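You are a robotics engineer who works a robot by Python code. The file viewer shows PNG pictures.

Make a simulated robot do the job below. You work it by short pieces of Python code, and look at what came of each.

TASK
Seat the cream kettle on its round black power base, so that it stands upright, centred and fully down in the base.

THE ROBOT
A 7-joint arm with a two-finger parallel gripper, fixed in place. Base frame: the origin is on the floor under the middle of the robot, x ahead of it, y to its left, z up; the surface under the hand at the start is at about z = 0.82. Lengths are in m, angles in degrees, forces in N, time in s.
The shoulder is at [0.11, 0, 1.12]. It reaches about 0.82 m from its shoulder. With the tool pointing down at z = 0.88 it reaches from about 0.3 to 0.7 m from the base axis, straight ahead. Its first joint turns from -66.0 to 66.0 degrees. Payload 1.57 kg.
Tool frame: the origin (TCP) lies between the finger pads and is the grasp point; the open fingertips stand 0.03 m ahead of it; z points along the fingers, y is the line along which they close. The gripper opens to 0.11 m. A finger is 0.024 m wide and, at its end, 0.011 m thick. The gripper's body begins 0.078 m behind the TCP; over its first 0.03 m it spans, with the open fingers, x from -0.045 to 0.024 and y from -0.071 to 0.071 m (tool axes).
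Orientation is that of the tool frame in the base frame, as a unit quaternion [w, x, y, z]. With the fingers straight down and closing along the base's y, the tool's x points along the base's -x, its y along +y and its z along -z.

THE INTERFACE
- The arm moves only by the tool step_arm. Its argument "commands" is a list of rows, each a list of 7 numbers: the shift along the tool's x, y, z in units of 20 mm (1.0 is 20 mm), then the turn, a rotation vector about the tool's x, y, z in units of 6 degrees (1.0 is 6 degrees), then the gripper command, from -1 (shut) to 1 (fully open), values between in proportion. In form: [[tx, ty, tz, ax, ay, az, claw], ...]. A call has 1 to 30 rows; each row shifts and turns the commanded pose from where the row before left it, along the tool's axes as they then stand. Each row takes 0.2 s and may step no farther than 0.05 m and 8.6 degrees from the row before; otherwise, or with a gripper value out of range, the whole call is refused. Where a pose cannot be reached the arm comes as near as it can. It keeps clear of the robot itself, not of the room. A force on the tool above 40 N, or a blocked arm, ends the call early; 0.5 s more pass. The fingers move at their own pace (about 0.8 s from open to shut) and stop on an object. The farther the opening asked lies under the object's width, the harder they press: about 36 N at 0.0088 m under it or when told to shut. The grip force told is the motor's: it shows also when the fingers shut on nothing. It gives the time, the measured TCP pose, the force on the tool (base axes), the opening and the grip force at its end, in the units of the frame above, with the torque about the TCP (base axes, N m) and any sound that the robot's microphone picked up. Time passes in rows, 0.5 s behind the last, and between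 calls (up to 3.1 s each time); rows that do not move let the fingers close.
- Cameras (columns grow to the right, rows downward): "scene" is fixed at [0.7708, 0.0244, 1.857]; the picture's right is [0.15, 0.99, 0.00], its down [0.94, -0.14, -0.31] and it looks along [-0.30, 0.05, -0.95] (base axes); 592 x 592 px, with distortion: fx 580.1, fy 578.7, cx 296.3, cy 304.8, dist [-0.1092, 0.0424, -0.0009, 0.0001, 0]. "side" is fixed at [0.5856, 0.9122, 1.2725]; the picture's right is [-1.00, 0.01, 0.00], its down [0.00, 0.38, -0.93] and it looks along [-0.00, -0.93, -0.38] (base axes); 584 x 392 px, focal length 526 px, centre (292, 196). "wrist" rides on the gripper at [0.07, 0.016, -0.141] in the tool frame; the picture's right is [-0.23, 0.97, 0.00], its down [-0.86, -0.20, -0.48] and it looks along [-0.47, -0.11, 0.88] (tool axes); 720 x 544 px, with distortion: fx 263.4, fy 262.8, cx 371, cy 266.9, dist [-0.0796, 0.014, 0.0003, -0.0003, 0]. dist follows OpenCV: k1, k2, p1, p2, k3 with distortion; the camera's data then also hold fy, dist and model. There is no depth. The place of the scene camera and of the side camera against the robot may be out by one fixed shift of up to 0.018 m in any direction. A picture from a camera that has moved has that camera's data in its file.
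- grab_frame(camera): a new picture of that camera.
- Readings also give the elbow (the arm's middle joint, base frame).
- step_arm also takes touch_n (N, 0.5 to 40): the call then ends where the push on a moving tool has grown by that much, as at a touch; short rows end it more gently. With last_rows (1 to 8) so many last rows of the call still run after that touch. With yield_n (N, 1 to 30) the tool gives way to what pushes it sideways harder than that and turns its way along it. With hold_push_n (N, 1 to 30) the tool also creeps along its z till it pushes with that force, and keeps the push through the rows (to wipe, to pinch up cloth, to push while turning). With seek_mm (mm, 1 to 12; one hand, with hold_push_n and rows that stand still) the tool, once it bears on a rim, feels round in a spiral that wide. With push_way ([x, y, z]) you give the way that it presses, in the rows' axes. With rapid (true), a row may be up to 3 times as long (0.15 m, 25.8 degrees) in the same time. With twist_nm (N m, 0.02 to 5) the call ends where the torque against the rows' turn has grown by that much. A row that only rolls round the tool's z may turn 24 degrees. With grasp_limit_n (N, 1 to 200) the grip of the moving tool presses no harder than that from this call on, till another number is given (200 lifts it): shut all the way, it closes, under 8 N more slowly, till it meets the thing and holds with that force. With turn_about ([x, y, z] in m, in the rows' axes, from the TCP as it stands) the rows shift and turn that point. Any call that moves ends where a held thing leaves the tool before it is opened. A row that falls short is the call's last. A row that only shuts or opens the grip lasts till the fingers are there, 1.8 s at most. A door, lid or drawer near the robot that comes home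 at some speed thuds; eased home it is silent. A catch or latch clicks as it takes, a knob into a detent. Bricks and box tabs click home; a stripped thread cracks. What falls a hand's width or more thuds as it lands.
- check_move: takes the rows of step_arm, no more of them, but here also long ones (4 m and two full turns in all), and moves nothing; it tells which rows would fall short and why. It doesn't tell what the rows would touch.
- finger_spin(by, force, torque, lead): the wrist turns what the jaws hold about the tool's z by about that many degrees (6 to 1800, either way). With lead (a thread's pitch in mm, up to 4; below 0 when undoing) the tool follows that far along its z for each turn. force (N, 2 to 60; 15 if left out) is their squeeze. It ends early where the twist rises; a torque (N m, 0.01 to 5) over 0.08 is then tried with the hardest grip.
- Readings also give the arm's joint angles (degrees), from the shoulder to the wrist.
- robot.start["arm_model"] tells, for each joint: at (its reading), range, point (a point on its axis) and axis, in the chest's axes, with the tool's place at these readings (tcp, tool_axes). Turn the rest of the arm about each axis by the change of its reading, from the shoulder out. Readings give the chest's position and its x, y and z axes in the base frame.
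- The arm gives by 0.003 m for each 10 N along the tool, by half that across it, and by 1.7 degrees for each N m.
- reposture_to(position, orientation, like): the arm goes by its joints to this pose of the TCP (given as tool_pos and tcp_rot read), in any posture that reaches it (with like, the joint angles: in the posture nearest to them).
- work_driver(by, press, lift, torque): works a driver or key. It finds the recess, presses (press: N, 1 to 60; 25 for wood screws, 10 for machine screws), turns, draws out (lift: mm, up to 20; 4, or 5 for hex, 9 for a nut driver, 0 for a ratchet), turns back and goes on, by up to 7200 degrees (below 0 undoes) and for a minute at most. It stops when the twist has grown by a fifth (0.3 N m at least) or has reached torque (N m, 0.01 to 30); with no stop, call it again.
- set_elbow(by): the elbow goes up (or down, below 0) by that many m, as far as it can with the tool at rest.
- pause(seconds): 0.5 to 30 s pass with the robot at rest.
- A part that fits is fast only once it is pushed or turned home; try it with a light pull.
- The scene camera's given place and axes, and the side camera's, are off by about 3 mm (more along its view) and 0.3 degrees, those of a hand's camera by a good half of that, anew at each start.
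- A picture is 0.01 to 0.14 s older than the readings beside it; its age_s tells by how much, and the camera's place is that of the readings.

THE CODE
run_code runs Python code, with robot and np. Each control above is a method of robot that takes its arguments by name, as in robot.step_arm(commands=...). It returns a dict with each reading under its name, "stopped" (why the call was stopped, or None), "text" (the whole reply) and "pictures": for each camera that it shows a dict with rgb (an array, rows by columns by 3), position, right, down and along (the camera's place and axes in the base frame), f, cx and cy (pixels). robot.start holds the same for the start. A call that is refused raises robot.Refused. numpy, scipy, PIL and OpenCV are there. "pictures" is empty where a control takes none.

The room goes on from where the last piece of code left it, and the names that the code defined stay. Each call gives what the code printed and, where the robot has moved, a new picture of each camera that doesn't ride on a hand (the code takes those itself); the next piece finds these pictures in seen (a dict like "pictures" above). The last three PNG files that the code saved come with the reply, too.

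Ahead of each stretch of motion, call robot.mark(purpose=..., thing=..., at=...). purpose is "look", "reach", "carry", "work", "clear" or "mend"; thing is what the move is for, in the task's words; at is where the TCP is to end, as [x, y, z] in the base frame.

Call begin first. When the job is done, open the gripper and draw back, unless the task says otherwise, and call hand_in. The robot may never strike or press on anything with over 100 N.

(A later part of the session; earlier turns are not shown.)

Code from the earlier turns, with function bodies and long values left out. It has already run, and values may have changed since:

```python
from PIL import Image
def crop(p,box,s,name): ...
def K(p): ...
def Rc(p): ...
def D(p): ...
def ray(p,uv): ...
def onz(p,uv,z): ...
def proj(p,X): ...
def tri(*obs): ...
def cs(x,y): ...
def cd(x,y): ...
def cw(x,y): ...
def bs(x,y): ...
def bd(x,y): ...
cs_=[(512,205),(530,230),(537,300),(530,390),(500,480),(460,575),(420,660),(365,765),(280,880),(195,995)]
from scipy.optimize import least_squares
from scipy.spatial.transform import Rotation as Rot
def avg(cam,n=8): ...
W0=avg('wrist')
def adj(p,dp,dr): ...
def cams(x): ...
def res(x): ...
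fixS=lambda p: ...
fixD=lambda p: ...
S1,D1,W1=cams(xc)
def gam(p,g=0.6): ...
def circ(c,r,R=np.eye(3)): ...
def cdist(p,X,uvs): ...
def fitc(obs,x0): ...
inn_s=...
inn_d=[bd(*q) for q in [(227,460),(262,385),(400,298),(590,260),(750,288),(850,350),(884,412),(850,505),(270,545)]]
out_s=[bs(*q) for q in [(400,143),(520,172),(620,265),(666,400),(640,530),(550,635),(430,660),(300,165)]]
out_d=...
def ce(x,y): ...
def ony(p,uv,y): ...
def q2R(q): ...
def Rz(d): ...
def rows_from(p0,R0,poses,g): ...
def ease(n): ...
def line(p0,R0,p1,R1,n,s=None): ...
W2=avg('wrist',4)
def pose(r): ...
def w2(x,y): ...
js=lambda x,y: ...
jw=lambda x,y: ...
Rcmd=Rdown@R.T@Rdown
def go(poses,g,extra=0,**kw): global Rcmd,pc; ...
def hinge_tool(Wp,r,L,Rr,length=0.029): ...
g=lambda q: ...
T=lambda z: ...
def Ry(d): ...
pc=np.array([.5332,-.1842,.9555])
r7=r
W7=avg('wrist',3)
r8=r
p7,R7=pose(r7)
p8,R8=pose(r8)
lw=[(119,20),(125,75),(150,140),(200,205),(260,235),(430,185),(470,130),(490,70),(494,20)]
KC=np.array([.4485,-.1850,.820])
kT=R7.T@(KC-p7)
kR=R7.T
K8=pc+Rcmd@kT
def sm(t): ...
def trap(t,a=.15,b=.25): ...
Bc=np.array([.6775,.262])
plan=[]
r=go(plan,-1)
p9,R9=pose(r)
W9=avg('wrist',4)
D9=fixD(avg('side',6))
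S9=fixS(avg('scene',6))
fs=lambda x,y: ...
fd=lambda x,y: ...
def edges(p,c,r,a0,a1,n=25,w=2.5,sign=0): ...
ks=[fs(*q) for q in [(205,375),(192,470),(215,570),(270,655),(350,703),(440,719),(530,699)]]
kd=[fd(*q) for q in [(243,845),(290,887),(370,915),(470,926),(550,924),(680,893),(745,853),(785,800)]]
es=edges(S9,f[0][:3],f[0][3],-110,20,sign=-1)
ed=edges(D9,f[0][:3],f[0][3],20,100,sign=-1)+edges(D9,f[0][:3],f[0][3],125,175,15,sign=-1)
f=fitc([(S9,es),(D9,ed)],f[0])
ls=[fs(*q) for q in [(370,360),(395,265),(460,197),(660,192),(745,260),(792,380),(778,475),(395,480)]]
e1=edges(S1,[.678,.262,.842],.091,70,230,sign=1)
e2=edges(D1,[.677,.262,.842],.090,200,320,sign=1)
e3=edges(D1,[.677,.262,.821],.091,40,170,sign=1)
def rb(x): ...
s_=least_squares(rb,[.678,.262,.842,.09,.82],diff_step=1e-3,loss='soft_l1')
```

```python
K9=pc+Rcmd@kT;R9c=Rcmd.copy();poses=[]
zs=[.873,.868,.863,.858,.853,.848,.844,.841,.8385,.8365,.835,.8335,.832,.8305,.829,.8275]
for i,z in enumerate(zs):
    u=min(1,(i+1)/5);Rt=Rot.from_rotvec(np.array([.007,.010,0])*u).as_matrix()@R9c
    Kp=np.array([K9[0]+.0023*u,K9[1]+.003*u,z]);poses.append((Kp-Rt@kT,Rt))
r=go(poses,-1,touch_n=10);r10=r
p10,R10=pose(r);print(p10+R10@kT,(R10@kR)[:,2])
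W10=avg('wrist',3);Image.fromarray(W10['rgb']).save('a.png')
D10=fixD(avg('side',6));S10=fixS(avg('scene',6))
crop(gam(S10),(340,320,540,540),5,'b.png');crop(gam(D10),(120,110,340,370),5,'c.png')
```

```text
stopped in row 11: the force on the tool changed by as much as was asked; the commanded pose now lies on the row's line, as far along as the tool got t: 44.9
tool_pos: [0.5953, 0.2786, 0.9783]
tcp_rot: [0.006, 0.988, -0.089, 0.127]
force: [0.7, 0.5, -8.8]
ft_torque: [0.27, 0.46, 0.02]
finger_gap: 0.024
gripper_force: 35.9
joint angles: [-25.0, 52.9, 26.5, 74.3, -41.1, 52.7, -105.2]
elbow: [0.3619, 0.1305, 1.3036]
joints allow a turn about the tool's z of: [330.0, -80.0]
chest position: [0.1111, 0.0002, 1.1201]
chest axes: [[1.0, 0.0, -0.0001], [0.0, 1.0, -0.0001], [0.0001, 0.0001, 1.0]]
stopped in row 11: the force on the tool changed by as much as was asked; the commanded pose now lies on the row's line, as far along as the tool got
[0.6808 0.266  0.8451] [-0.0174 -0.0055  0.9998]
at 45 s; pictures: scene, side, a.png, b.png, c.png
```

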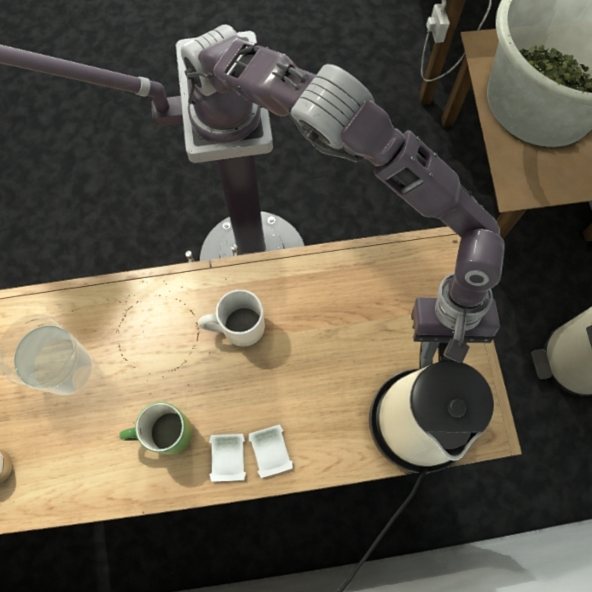

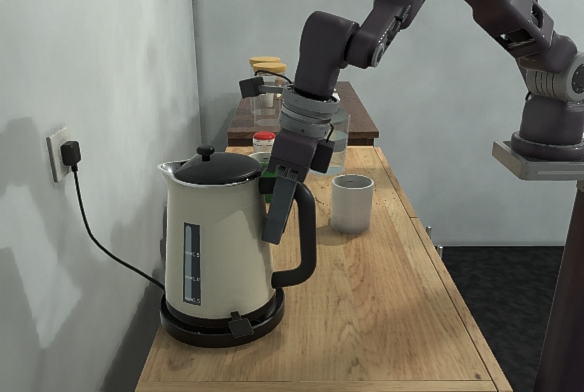

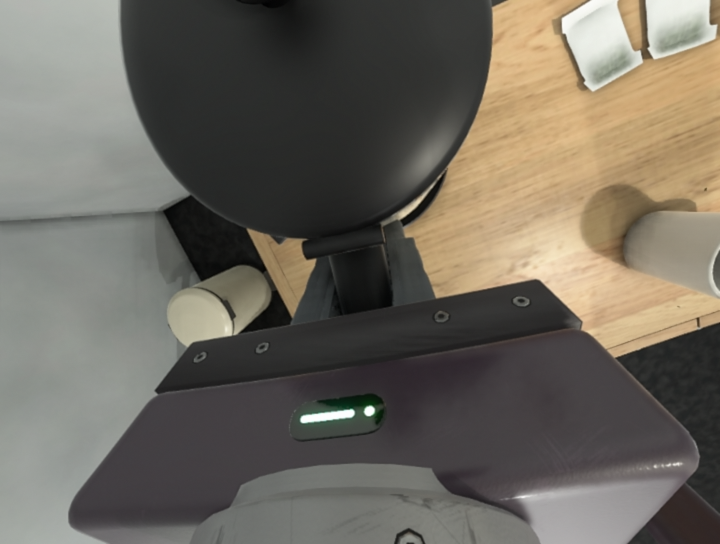

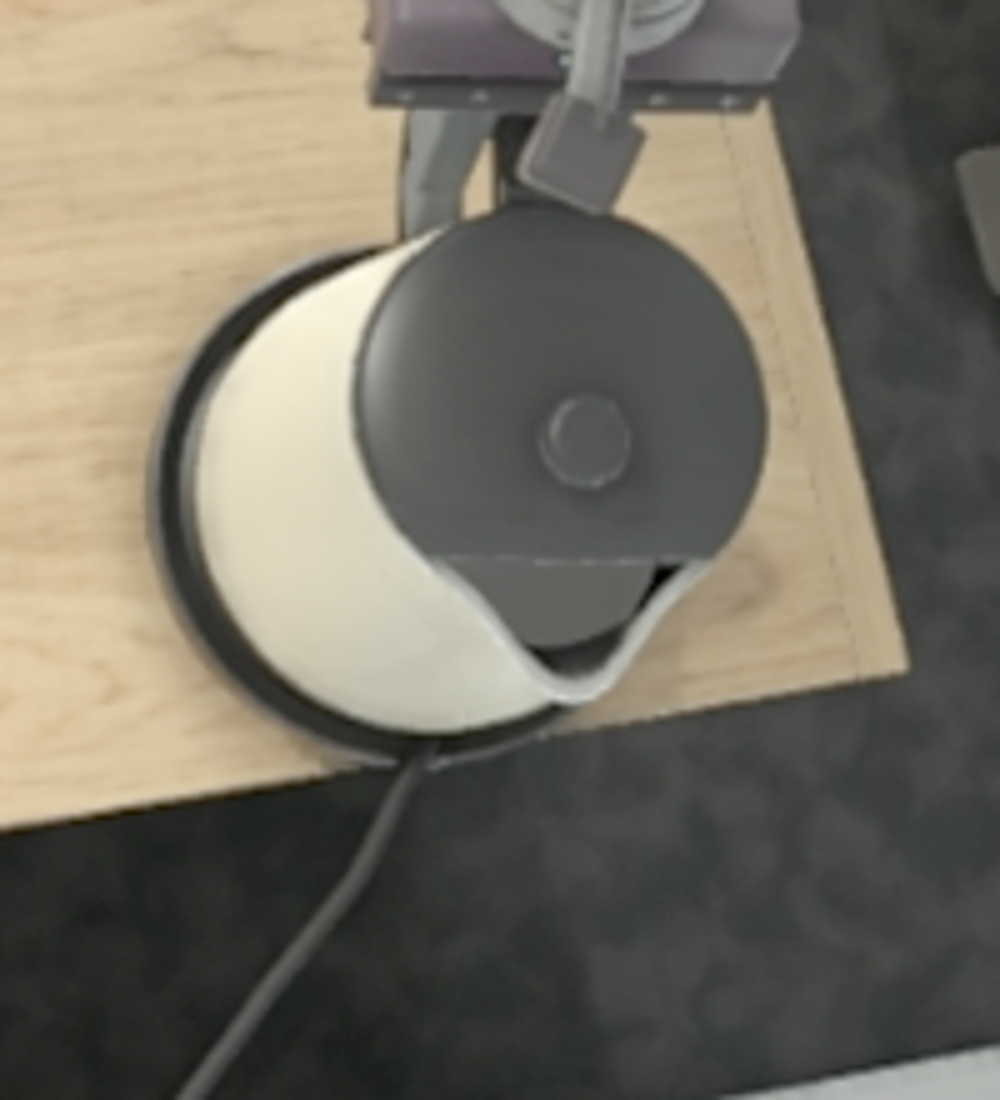

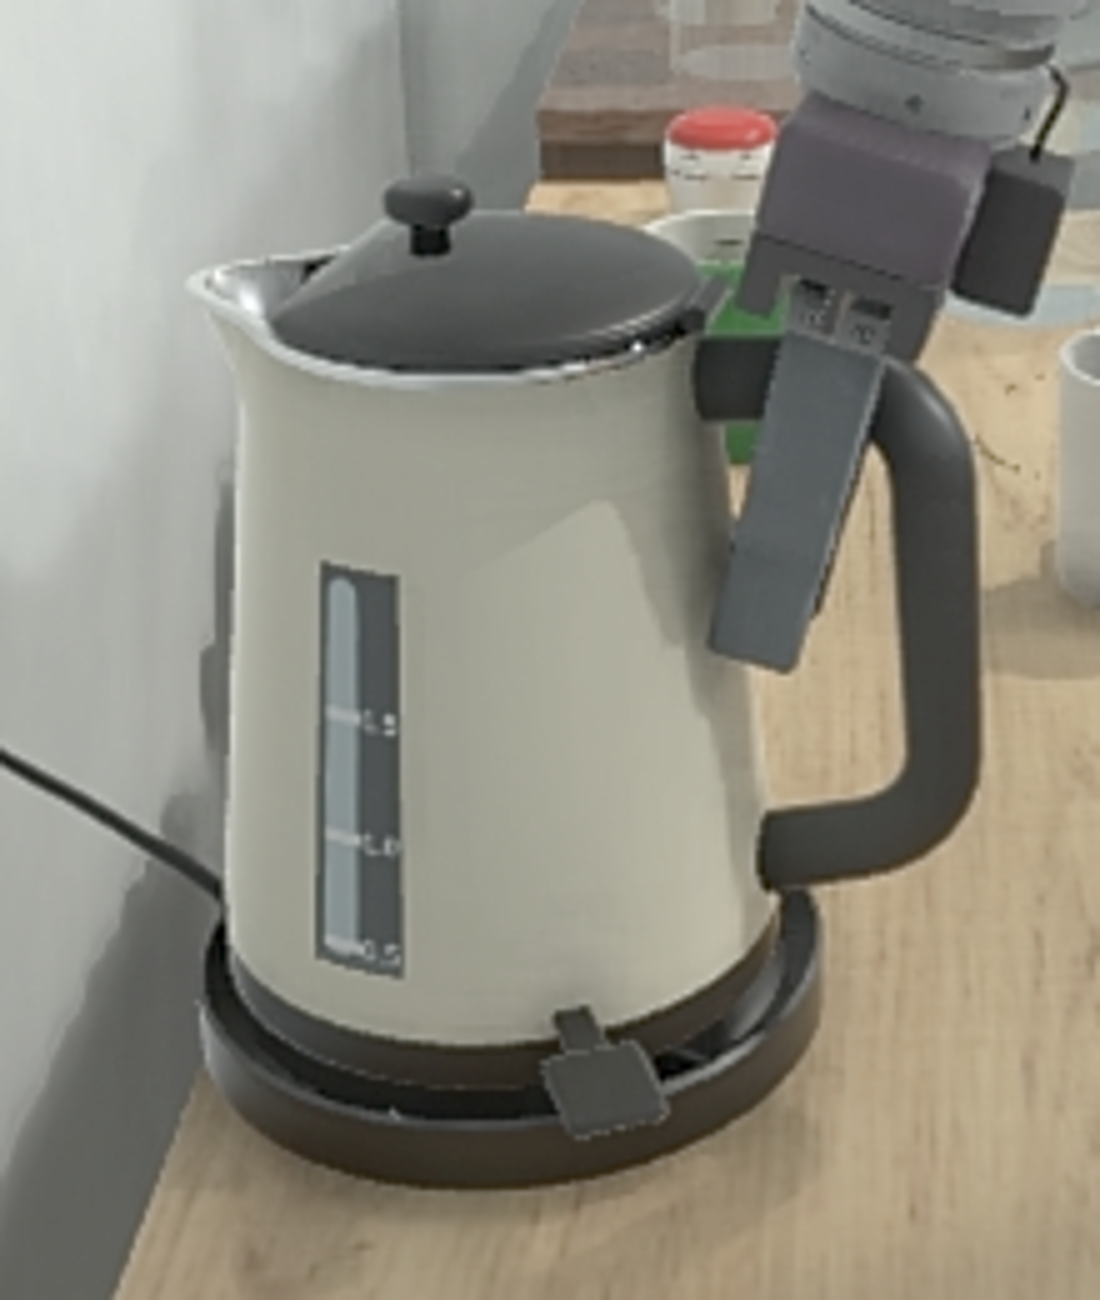

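```python
r11=robot.pause(seconds=0.6);print(r11['text'])
a=np.hstack([gam(D1)[120:360,40:300],gam(D10)[120:360,40:300]]);crop(a,(0,0,520,240),4,'a.png')
a=np.hstack([gam(S1)[350:592,310:510],gam(S10)[350:592,310:510]]);crop(a,(0,0,400,242),4,'b.png')
crop(gam(D10,.45),(150,270,300,355),10,'c.png')
kd=[fd(*q) for q in [(232,950),(280,1000),(360,1034),(460,1046),(540,1042),(670,1008),(735,965),(775,915)]]
ks=[fs(*q) for q in [(235,355),(205,420),(196,500),(220,590),(275,670),(350,718),(440,734),(530,712)]]
print(fitc([(S10,ks),(D10,kd)],[.678,.262,.86,.078]))
print('knob',tri((S10,fs(586,440)),(D10,fd(428,199))))
```

```text
t: 45.5
tool_pos: [0.5952, 0.277, 0.9784]
tcp_rot: [0.003, 0.988, -0.088, 0.125]
force: [-1.3, 0.3, -8.7]
mean force: [-0.53, 0.03, -8.46]
ft_torque: [0.14, 0.41, -0.02]
finger_gap: 0.024
gripper_force: 36.5
joint angles: [-24.7, 53.0, 26.8, 74.0, -40.9, 53.0, -105.6]
elbow: [0.3627, 0.1304, 1.3026]
chest position: [0.1111, 0.0002, 1.1201]
chest axes: [[1.0, 0.0, -0.0001], [0.0, 1.0, 0.0], [0.0001, 0.0, 1.0]]
(array([0.6785, 0.2635, 0.8614, 0.0802]), np.float64(1.0030715590677282))
knob (array([0.6886, 0.261 , 1.0656]), [0.0008, 0.0008])
at 45 s; pictures: scene, side, b.png, c.png
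```

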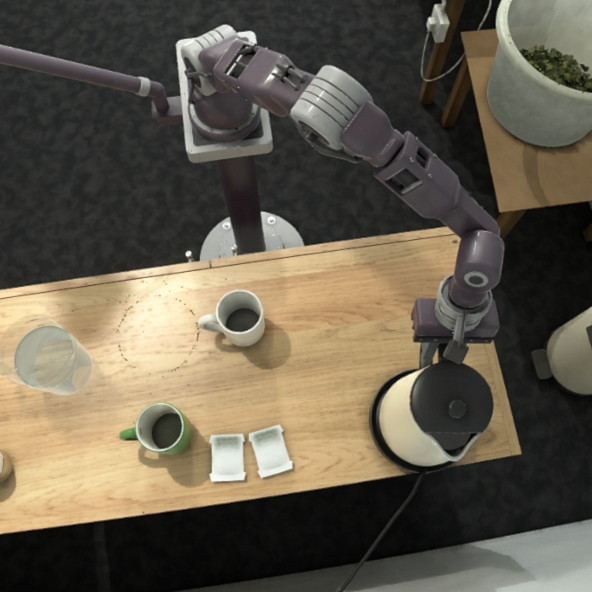

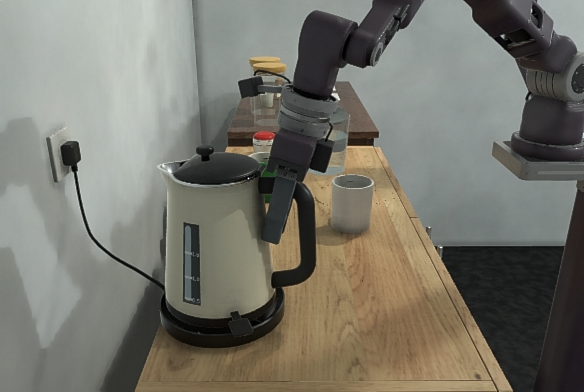

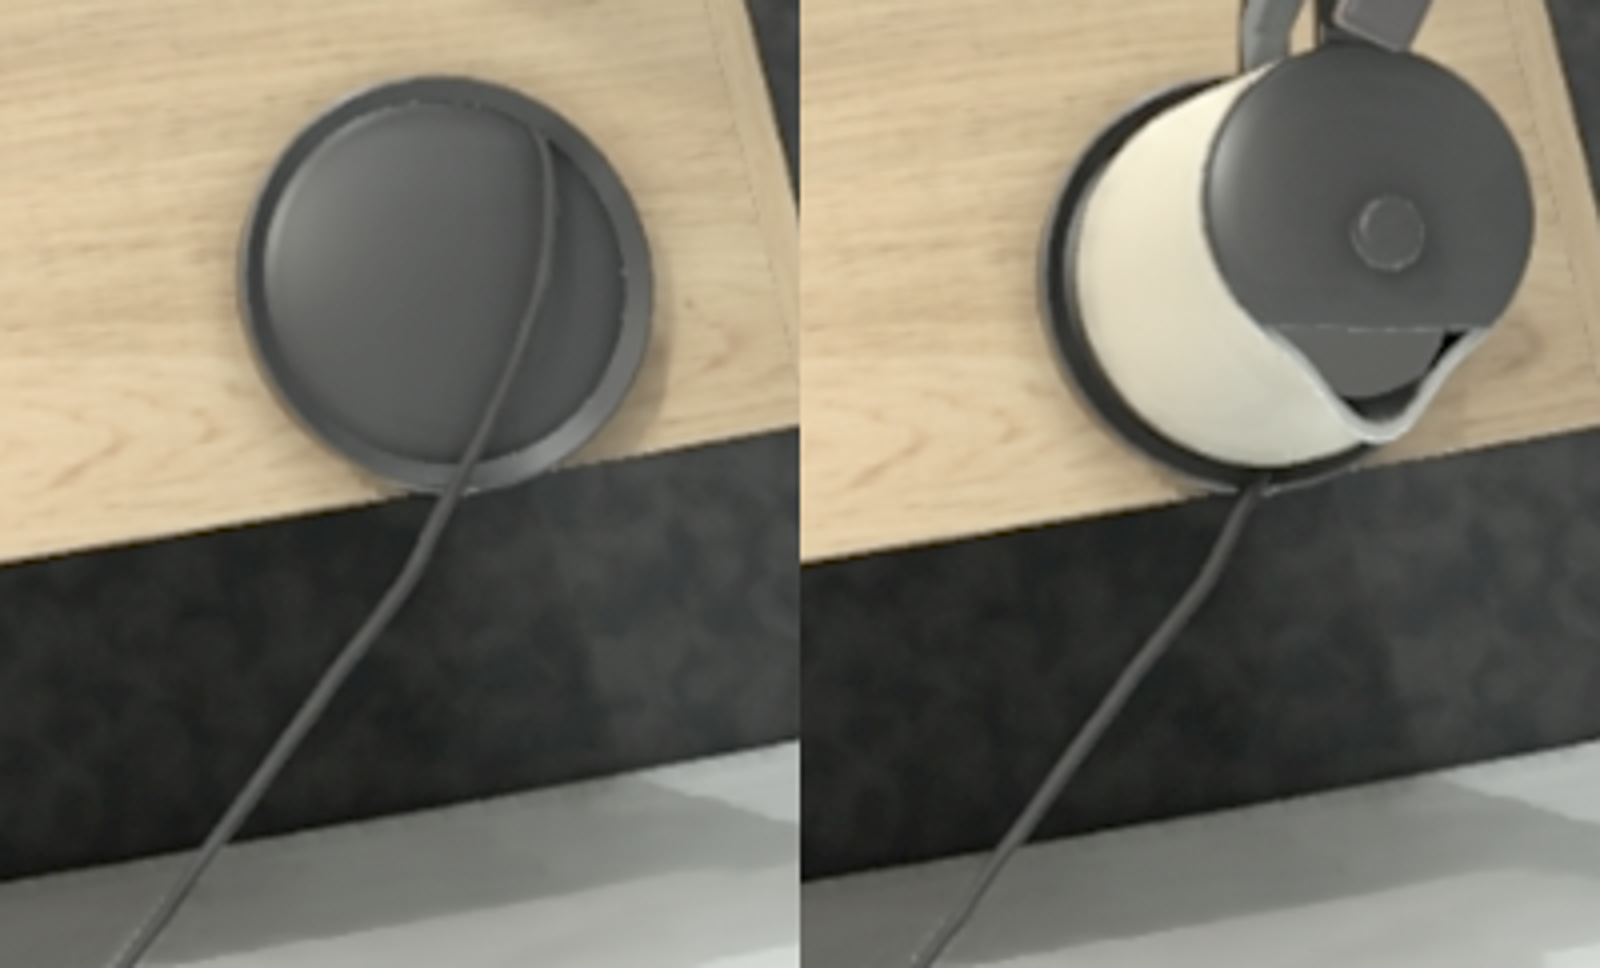

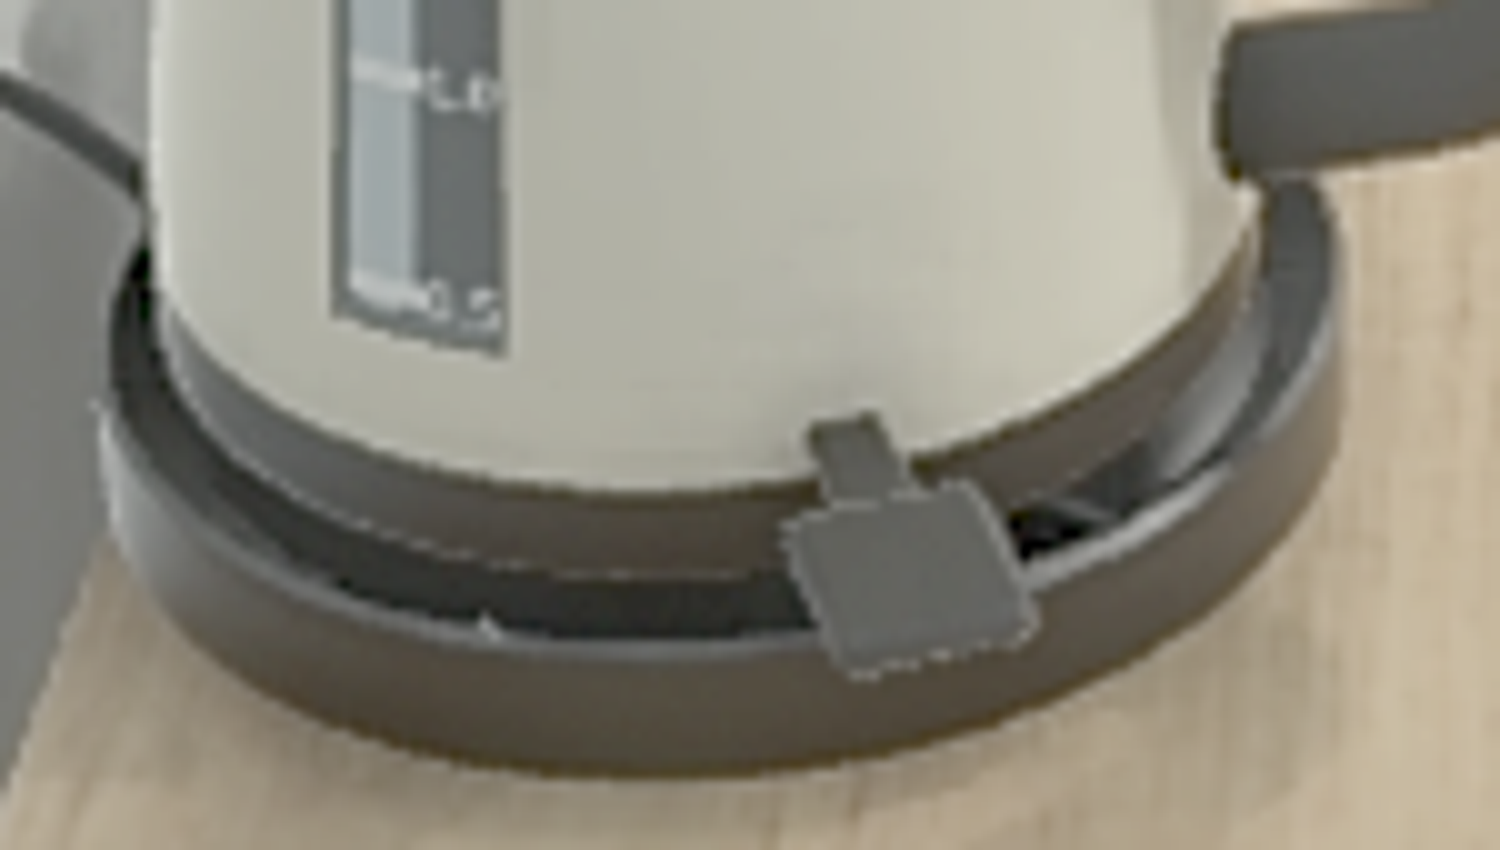

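```python
print('wall',onz(S1,(310,350+882/4),0),onz(S1,(510,350+742/4),0),onz(S1,(591,519),0))
print('table far edge',onz(S1,(310,350+565/4),.82),onz(S1,(521,454),.82),onz(S1,(0,534),.82))
crop(gam(D1),(30,110,300,360),4,'a.png')
crop(gam(W2,.45),(550,110,720,330),5,'b.png')
crop(gam(W0,.45),(390,255,490,315),10,'c.png')
```

```text
wall [1.0014 0.034  0.    ] [1.0024 0.6528 0.    ] [1.0007 0.9185 0.    ]
table far edge [0.7683 0.0518 0.82  ] [0.7658 0.4292 0.82  ] [ 0.7672 -0.4876  0.82  ]
at 45 s; pictures: a.png, b.png, c.png
```

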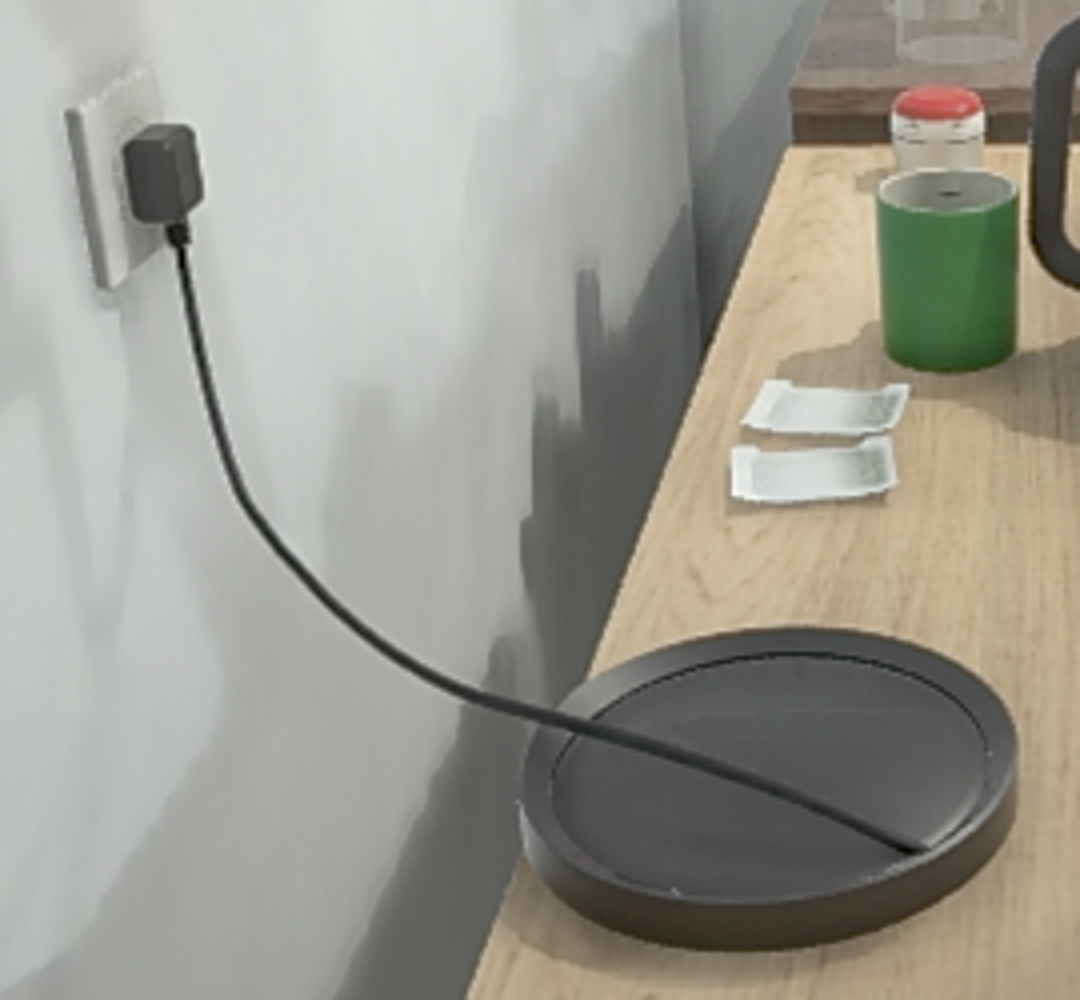

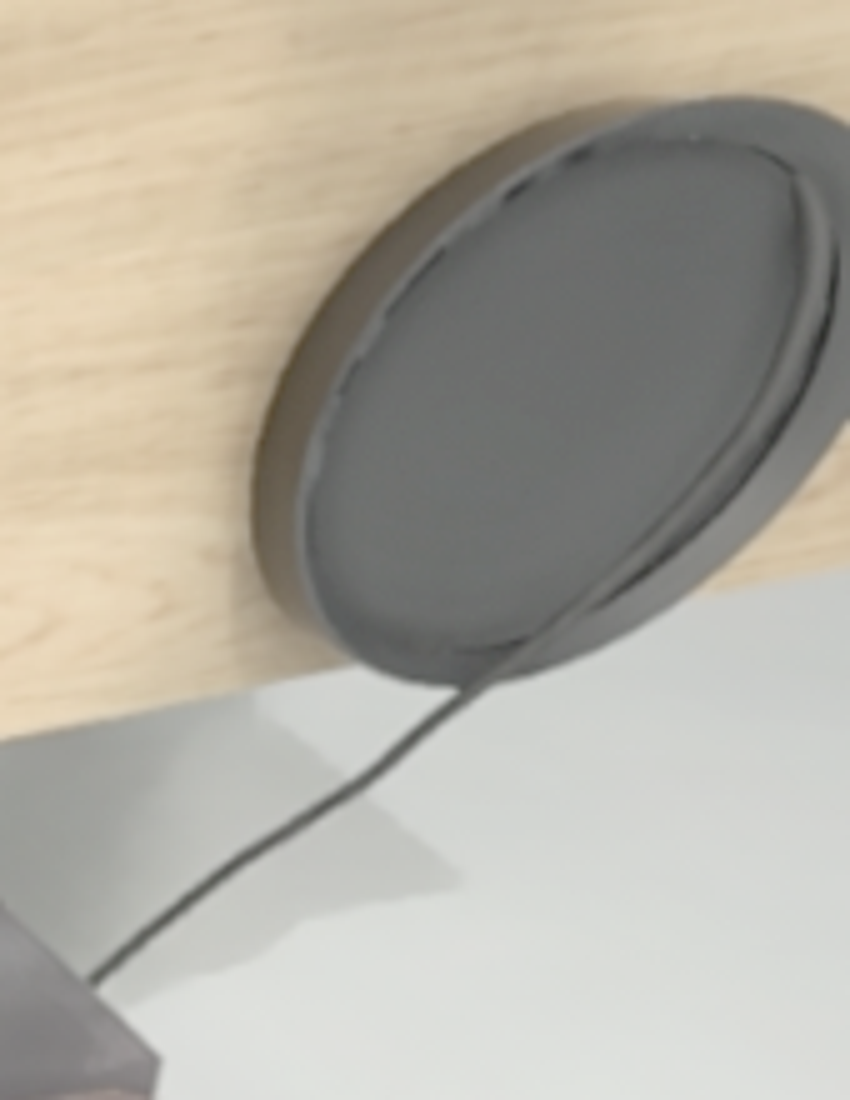

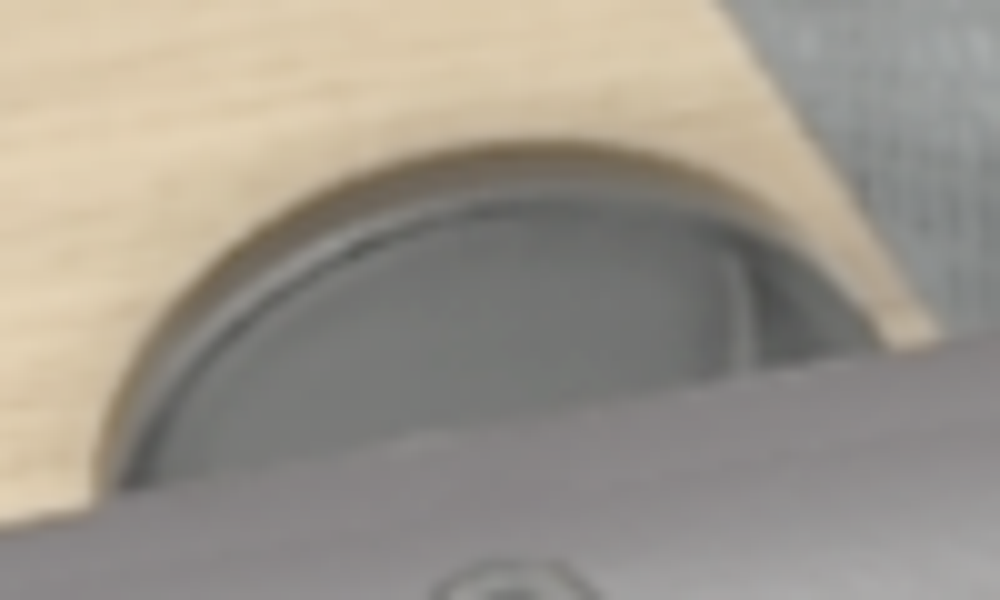

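```python
def onx(p,uv,x):
    o,d=ray(p,uv); return o+d*(x-o[0])/d[0]
gd=lambda x,y:(30+x/4-.5,110+y/4-.5)
print('plate',[onx(D1,gd(*q),1.0) for q in [(66,112),(97,288)]],'plug',onx(D1,gd(180,245),.975))
def dens(a,n=400):
    a=np.array(a,float);t=np.linspace(0,len(a)-1,n);return np.c_[np.interp(t,range(len(a)),a[:,0]),np.interp(t,range(len(a)),a[:,1])]
cdl=dens([gd(*q) for q in [(935,856),(870,829),(775,788),(680,756),(595,730),(485,701),(400,657),(320,590),(245,503),(212,410),(180,245)]])
for q in [bs(*q) for q in cs_]+[(310+215/4,350+850/4),(310+125/4,350+962/4)]:
    print(min((tri((S1,q),(D1,u)) for u in cdl[:330]),key=lambda r:r[1][0]+.0*r[0][0]))
hw=lambda x,y:(550+x/5-.5,110+y/5-.5)
print('wrist+side')
for q in [(800,180),(820,230),(805,320),(760,420),(680,515),(580,605),(470,692),(365,778),(235,862),(95,980)]:
    print(min((tri((W2,hw(*q)),(D1,u)) for u in cdl),key=lambda r:r[1][0]))
```

```text
plate [array([1.    , 0.0336, 1.0176]), array([1.    , 0.0347, 0.9366])] plug [ 0.975  -0.0004  0.9446]
(array([0.6164, 0.3141, 0.8334]), [0.0001, 0.0001])
(array([0.6272, 0.3164, 0.8407]), [0.0001, 0.0001])
(array([0.653 , 0.3108, 0.8499]), [0.0001, 0.0001])
(array([0.6836, 0.2999, 0.856 ]), [0.0001, 0.0001])
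(array([0.7119, 0.2832, 0.8552]), [0.0, 0.0])
(array([0.741 , 0.2638, 0.8518]), [0.0001, 0.0001])
(array([0.7664, 0.2456, 0.8469]), [0.0001, 0.0001])
(array([0.7971, 0.2213, 0.8411]), [0.0001, 0.0001])
(array([0.8296, 0.187 , 0.8338]), [0.0002, 0.0002])
(array([0.8617, 0.1521, 0.8333]), [0.0, 0.0])
(array([0.8942, 0.1204, 0.8417]), [0.0001, 0.0001])
(array([0.9302, 0.0766, 0.8479]), [0.0001, 0.0001])
wrist+side
(array([0.6203, 0.3139, 0.8352]), [0.0001, 0.0001])
(array([0.6335, 0.3155, 0.8431]), [0.0001, 0.0001])
(array([0.6565, 0.3106, 0.8514]), [0.0002, 0.0002])
(array([0.6832, 0.3012, 0.857 ]), [0.0, 0.0])
(array([0.7099, 0.2864, 0.8567]), [0.0001, 0.0001])
(array([0.7377, 0.2669, 0.8529]), [0.0001, 0.0001])
(array([0.767 , 0.2441, 0.846 ]), [0.0001, 0.0001])
(array([0.7983, 0.2194, 0.8404]), [0.0001, 0.0001])
(array([0.8303, 0.1842, 0.8323]), [0.0001, 0.0001])
(array([0.8737, 0.1376, 0.8324]), [0.0, 0.0])
at 45 s; pictures: none, as the robot has not moved
```

```python
pc=np.array([poses[10][0][0],poses[10][0][1],.977]);Rcmd=poses[10][1]
Kn=pc+Rcmd@kT;print(Kn)
Kcen=np.array([.6795,.2645])
dirv=np.array([np.cos(np.radians(60)),np.sin(np.radians(60))])
def mk(dpsi):
    out=[]
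    for i in range(1,15):
        u=sm((i-2)/10);z=Kn[2]+(.872-Kn[2])*sm(i/4)+(.850-.872)*sm((i-9)/5)
        Rt=Rz(dpsi*u)@Rcmd;Kp=np.r_[Kn[:2]+(Kcen-.062*dirv-Kn[:2])*u,z];out.append((Kp-Rt@kT,Rt))
    return out
for d in(25,30,35):
    o=mk(d);Rt=o[-1][1];e=np.r_[Kcen,.835]-Rt@kT
    print(d,robot.check_move(commands=rows_from(pc,Rcmd,o+[(e+[0,0,.01],Rt),(e,Rt),(e-.11*Rt[:,2],Rt)],-1))['text'])
```

```text
[0.6798 0.265  0.8423]
25 every row is in reach
30 every row is in reach
35 every row is in reach
at 45 s; pictures: scene, side
```

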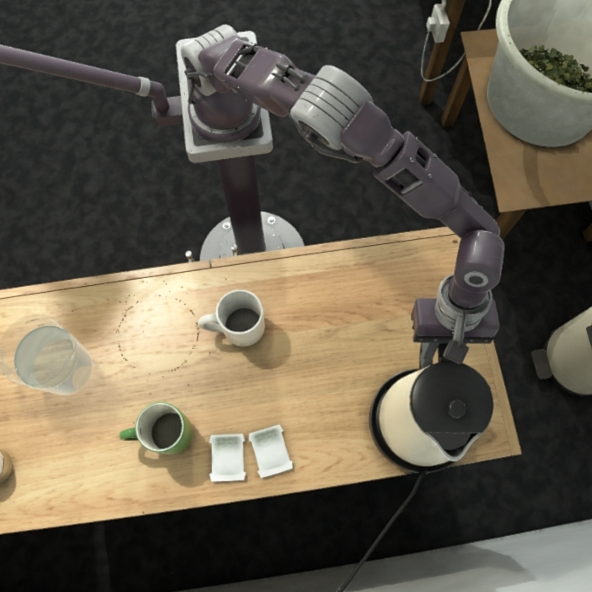

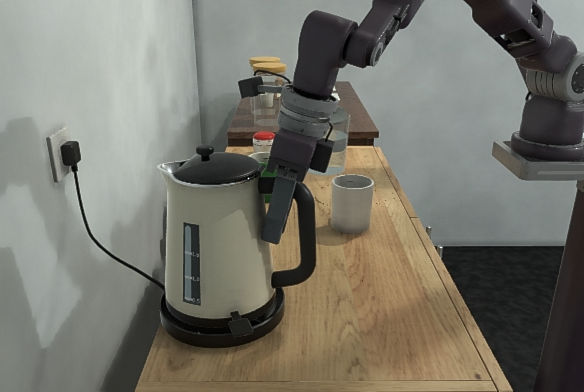

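```python
o=mk(30)
robot.mark(purpose='mend',thing='cream kettle',at=[float(v) for v in o[-1][0]])
r=go(o,-1,extra=2);r12=r
p12,R12=pose(r);print(p12+R12@kT,(R12@kR)[:,2],'cmd',pc+Rcmd@kT,(Rcmd@kR)[:,2])
W12=avg('wrist',3);Image.fromarray(W12['rgb']).save('a.png')
D12=fixD(avg('side',6));S12=fixS(avg('scene',6))
crop(gam(S12),(310,300,510,520),5,'b.png');crop(gam(D12),(120,110,340,370),5,'c.png')
```

```text
None t: 49.3
tool_pos: [0.5696, 0.1806, 0.9835]
tcp_rot: [-0.024, 0.978, 0.172, 0.117]
force: [-0.1, 0.8, -13.3]
mean force: [-0.07, 0.19, -13.86]
ft_torque: [-0.31, 0.9, 0.01]
finger_gap: 0.024
gripper_force: 36.2
joint angles: [-3.9, 42.1, 35.0, 100.5, -43.6, 36.5, -137.1]
elbow: [0.3491, 0.0315, 1.3564]
joints allow a turn about the tool's z of: [360.0, -50.0]
chest position: [0.1112, 0.0002, 1.1201]
chest axes: [[1.0, 0.0, -0.0002], [0.0, 1.0, -0.0001], [0.0002, 0.0001, 1.0]]
[0.6481 0.2115 0.849 ] [ 0.0008 -0.0045  1.    ] cmd [0.6485 0.2108 0.85  ] [ 0.0034 -0.005   1.    ]
at 49 s; pictures: scene, side, a.png, b.png, c.png
```

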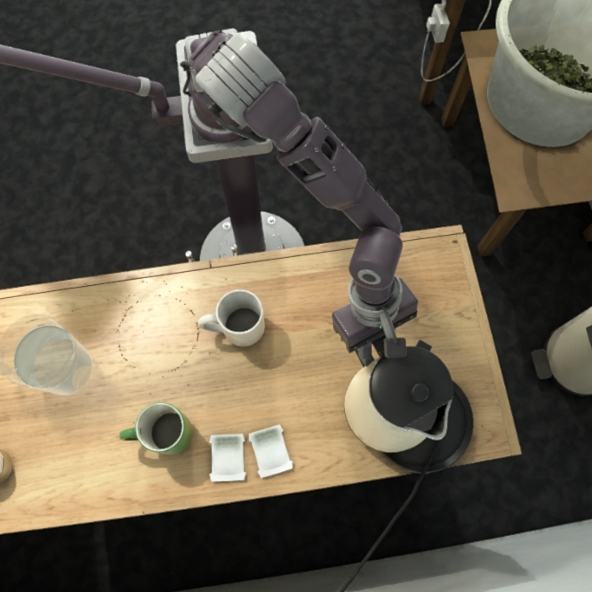

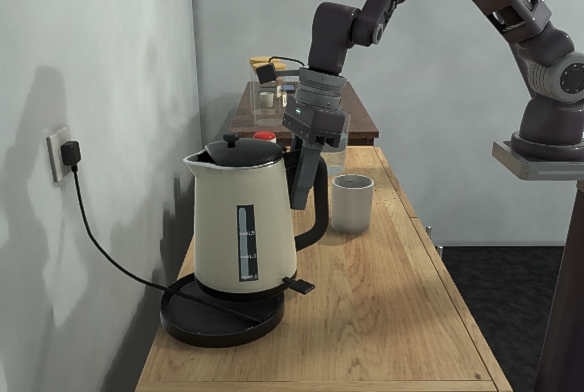

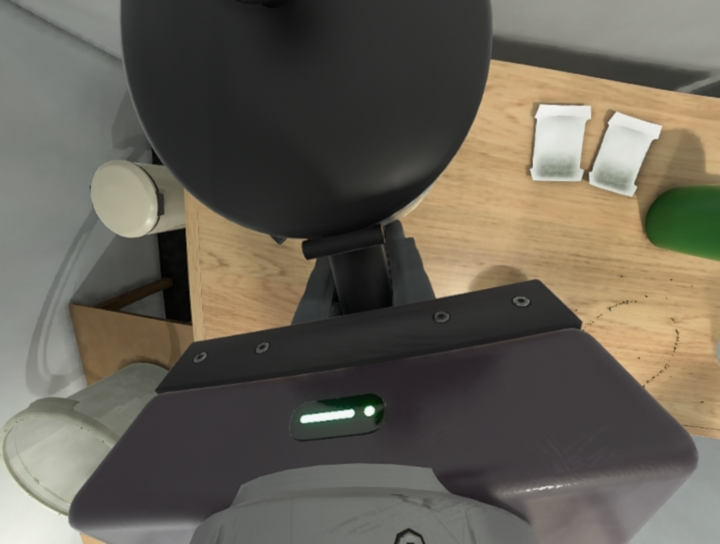

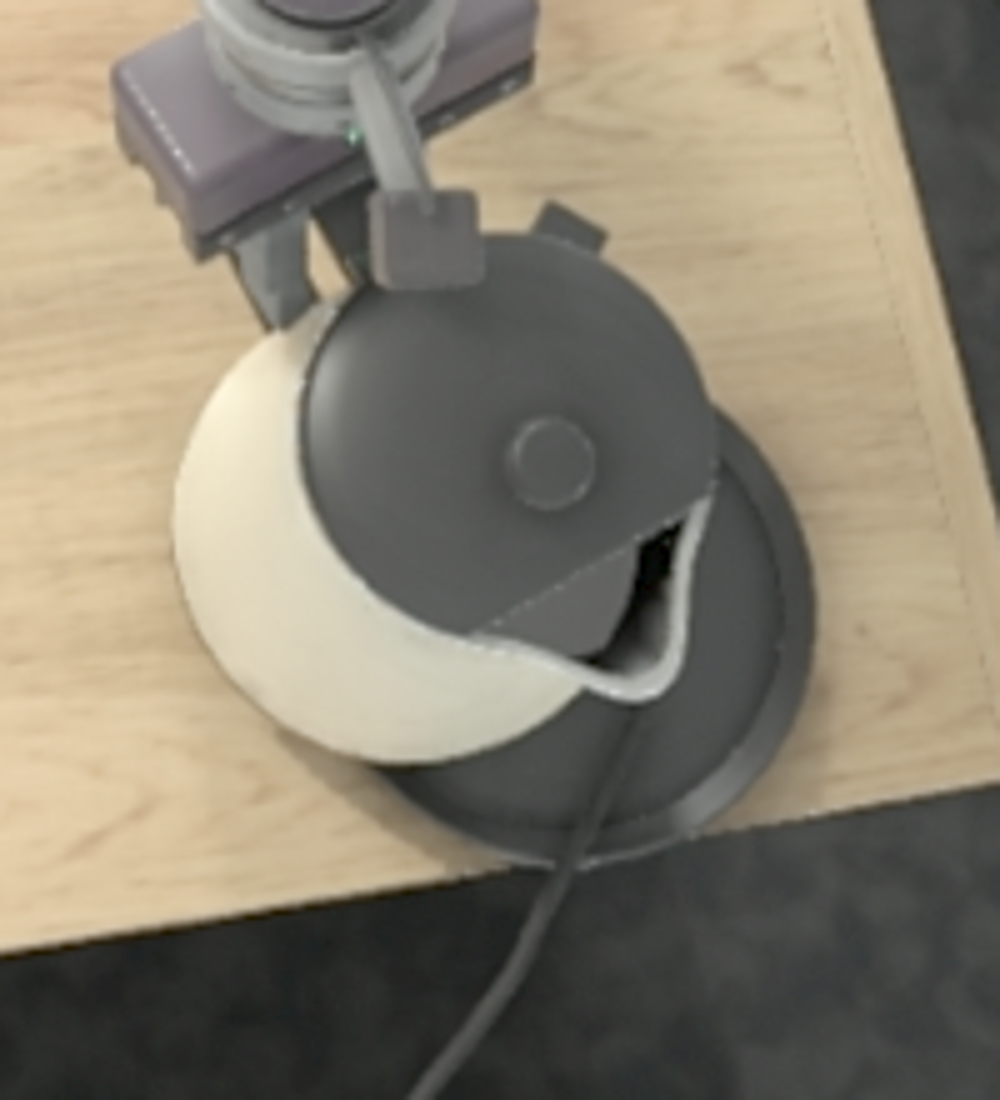

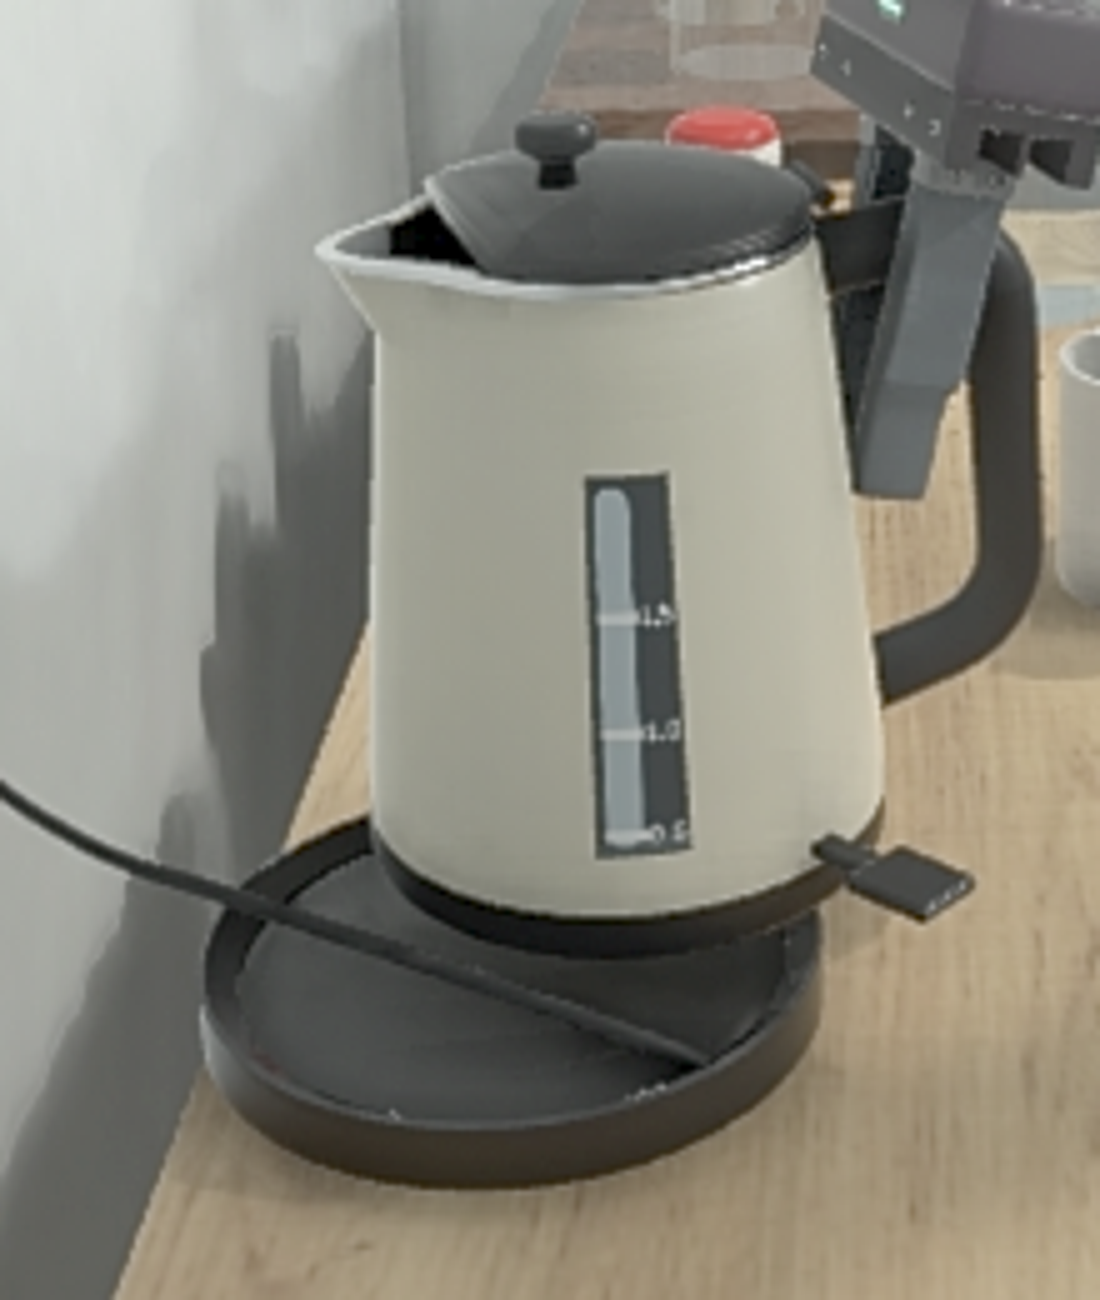

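```python
f2=lambda x,y:(310+x/5-.5,300+y/5-.5)
cdl2=dens([fd(*q) for q in [(705,1060),(620,1028),(520,998),(420,963),(330,932),(245,902),(140,872),(60,830),(0,785)]])
for q in [(632,715),(605,790),(565,875),(515,970),(425,1095)]: print(min((tri((S12,f2(*q)),(D12,u)) for u in cdl2),key=lambda r:r[1][0]))
kd=[fd(*q) for q in [(378,835),(430,880),(510,908),(610,918),(710,906),(790,880),(860,828),(880,800)]]
ks=[f2(*q) for q in [(250,345),(200,410),(174,510),(190,610),(245,695),(330,752),(420,765),(510,742),(575,695)]]
print(fitc([(S12,ks),(D12,kd)],[.648,.21,.865,.078]))
print('knob',tri((S12,f2(551,463)),(D12,fd(556,133))))
a=np.vstack([gam(D1)[260:355,130:300],gam(D12)[260:355,130:300]]);crop(a,(0,0,170,190),6,'a.png')
```

```text
(array([0.7223, 0.2758, 0.8505]), [0.0, 0.0])
(array([0.7454, 0.2615, 0.8498]), [0.0, 0.0])
(array([0.7709, 0.2431, 0.846 ]), [0.0001, 0.0001])
(array([0.7988, 0.2212, 0.8406]), [0.0, 0.0])
(array([0.8342, 0.1844, 0.8341]), [0.0001, 0.0001])
(array([0.6478, 0.2086, 0.8657, 0.0799]), np.float64(0.8686531049405631))
knob (array([0.6602, 0.2141, 1.0701]), [0.0009, 0.0009])
at 49 s; pictures: a.png
```

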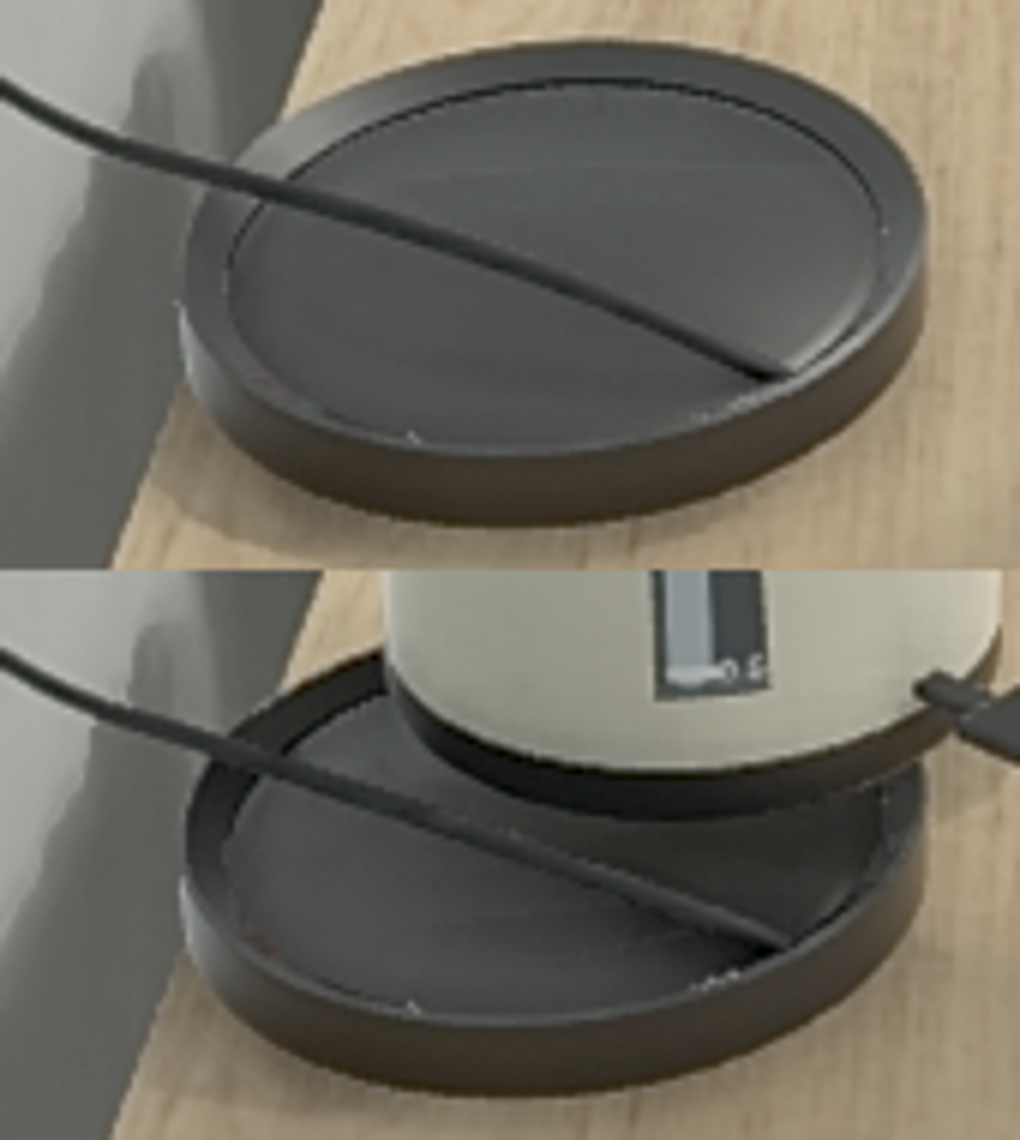

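```python
d=np.array([.0295,.0536,0]);a0=pc.copy();dz=np.array([0,0,-.0045])
sw=[(a0+dz*.6,Rcmd)]+[(a0+dz+d*u,Rcmd) for u in np.arange(1,17)/16]
robot.mark(purpose='mend',thing='cream kettle',at=[float(v) for v in sw[-1][0]])
r=go(sw,-1,extra=2,touch_n=5);r13=r
p13,R13=pose(r);print(p13+R13@kT,(R13@kR)[:,2],'cmd',pc+Rcmd@kT)
D13=fixD(avg('side',6));S13=fixS(avg('scene',6))
crop(gam(S13),(340,320,540,540),5,'b.png');crop(gam(D13),(120,110,340,370),5,'c.png')
```

```text
None t: 53.8
tool_pos: [0.599, 0.2327, 0.9804]
tcp_rot: [-0.025, 0.978, 0.172, 0.116]
force: [-0.7, -2.1, -13.9]
mean force: [-0.18, -1.53, -13.79]
ft_torque: [-0.48, 0.93, -0.13]
finger_gap: 0.024
gripper_force: 35.5
joint angles: [-10.2, 49.9, 36.7, 85.1, -43.8, 45.3, -137.4]
elbow: [0.376, 0.0645, 1.3183]
joints allow a turn about the tool's z of: [360.0, -50.0]
chest position: [0.1112, 0.0002, 1.1201]
chest axes: [[1.0, 0.0, -0.0002], [0.0, 1.0, -0.0001], [0.0002, 0.0001, 1.0]]
[0.6771 0.2639 0.8457] [ 0.0031 -0.0061  1.    ] cmd [0.678  0.2644 0.8455]
at 54 s; pictures: scene, side, b.png, c.png
```

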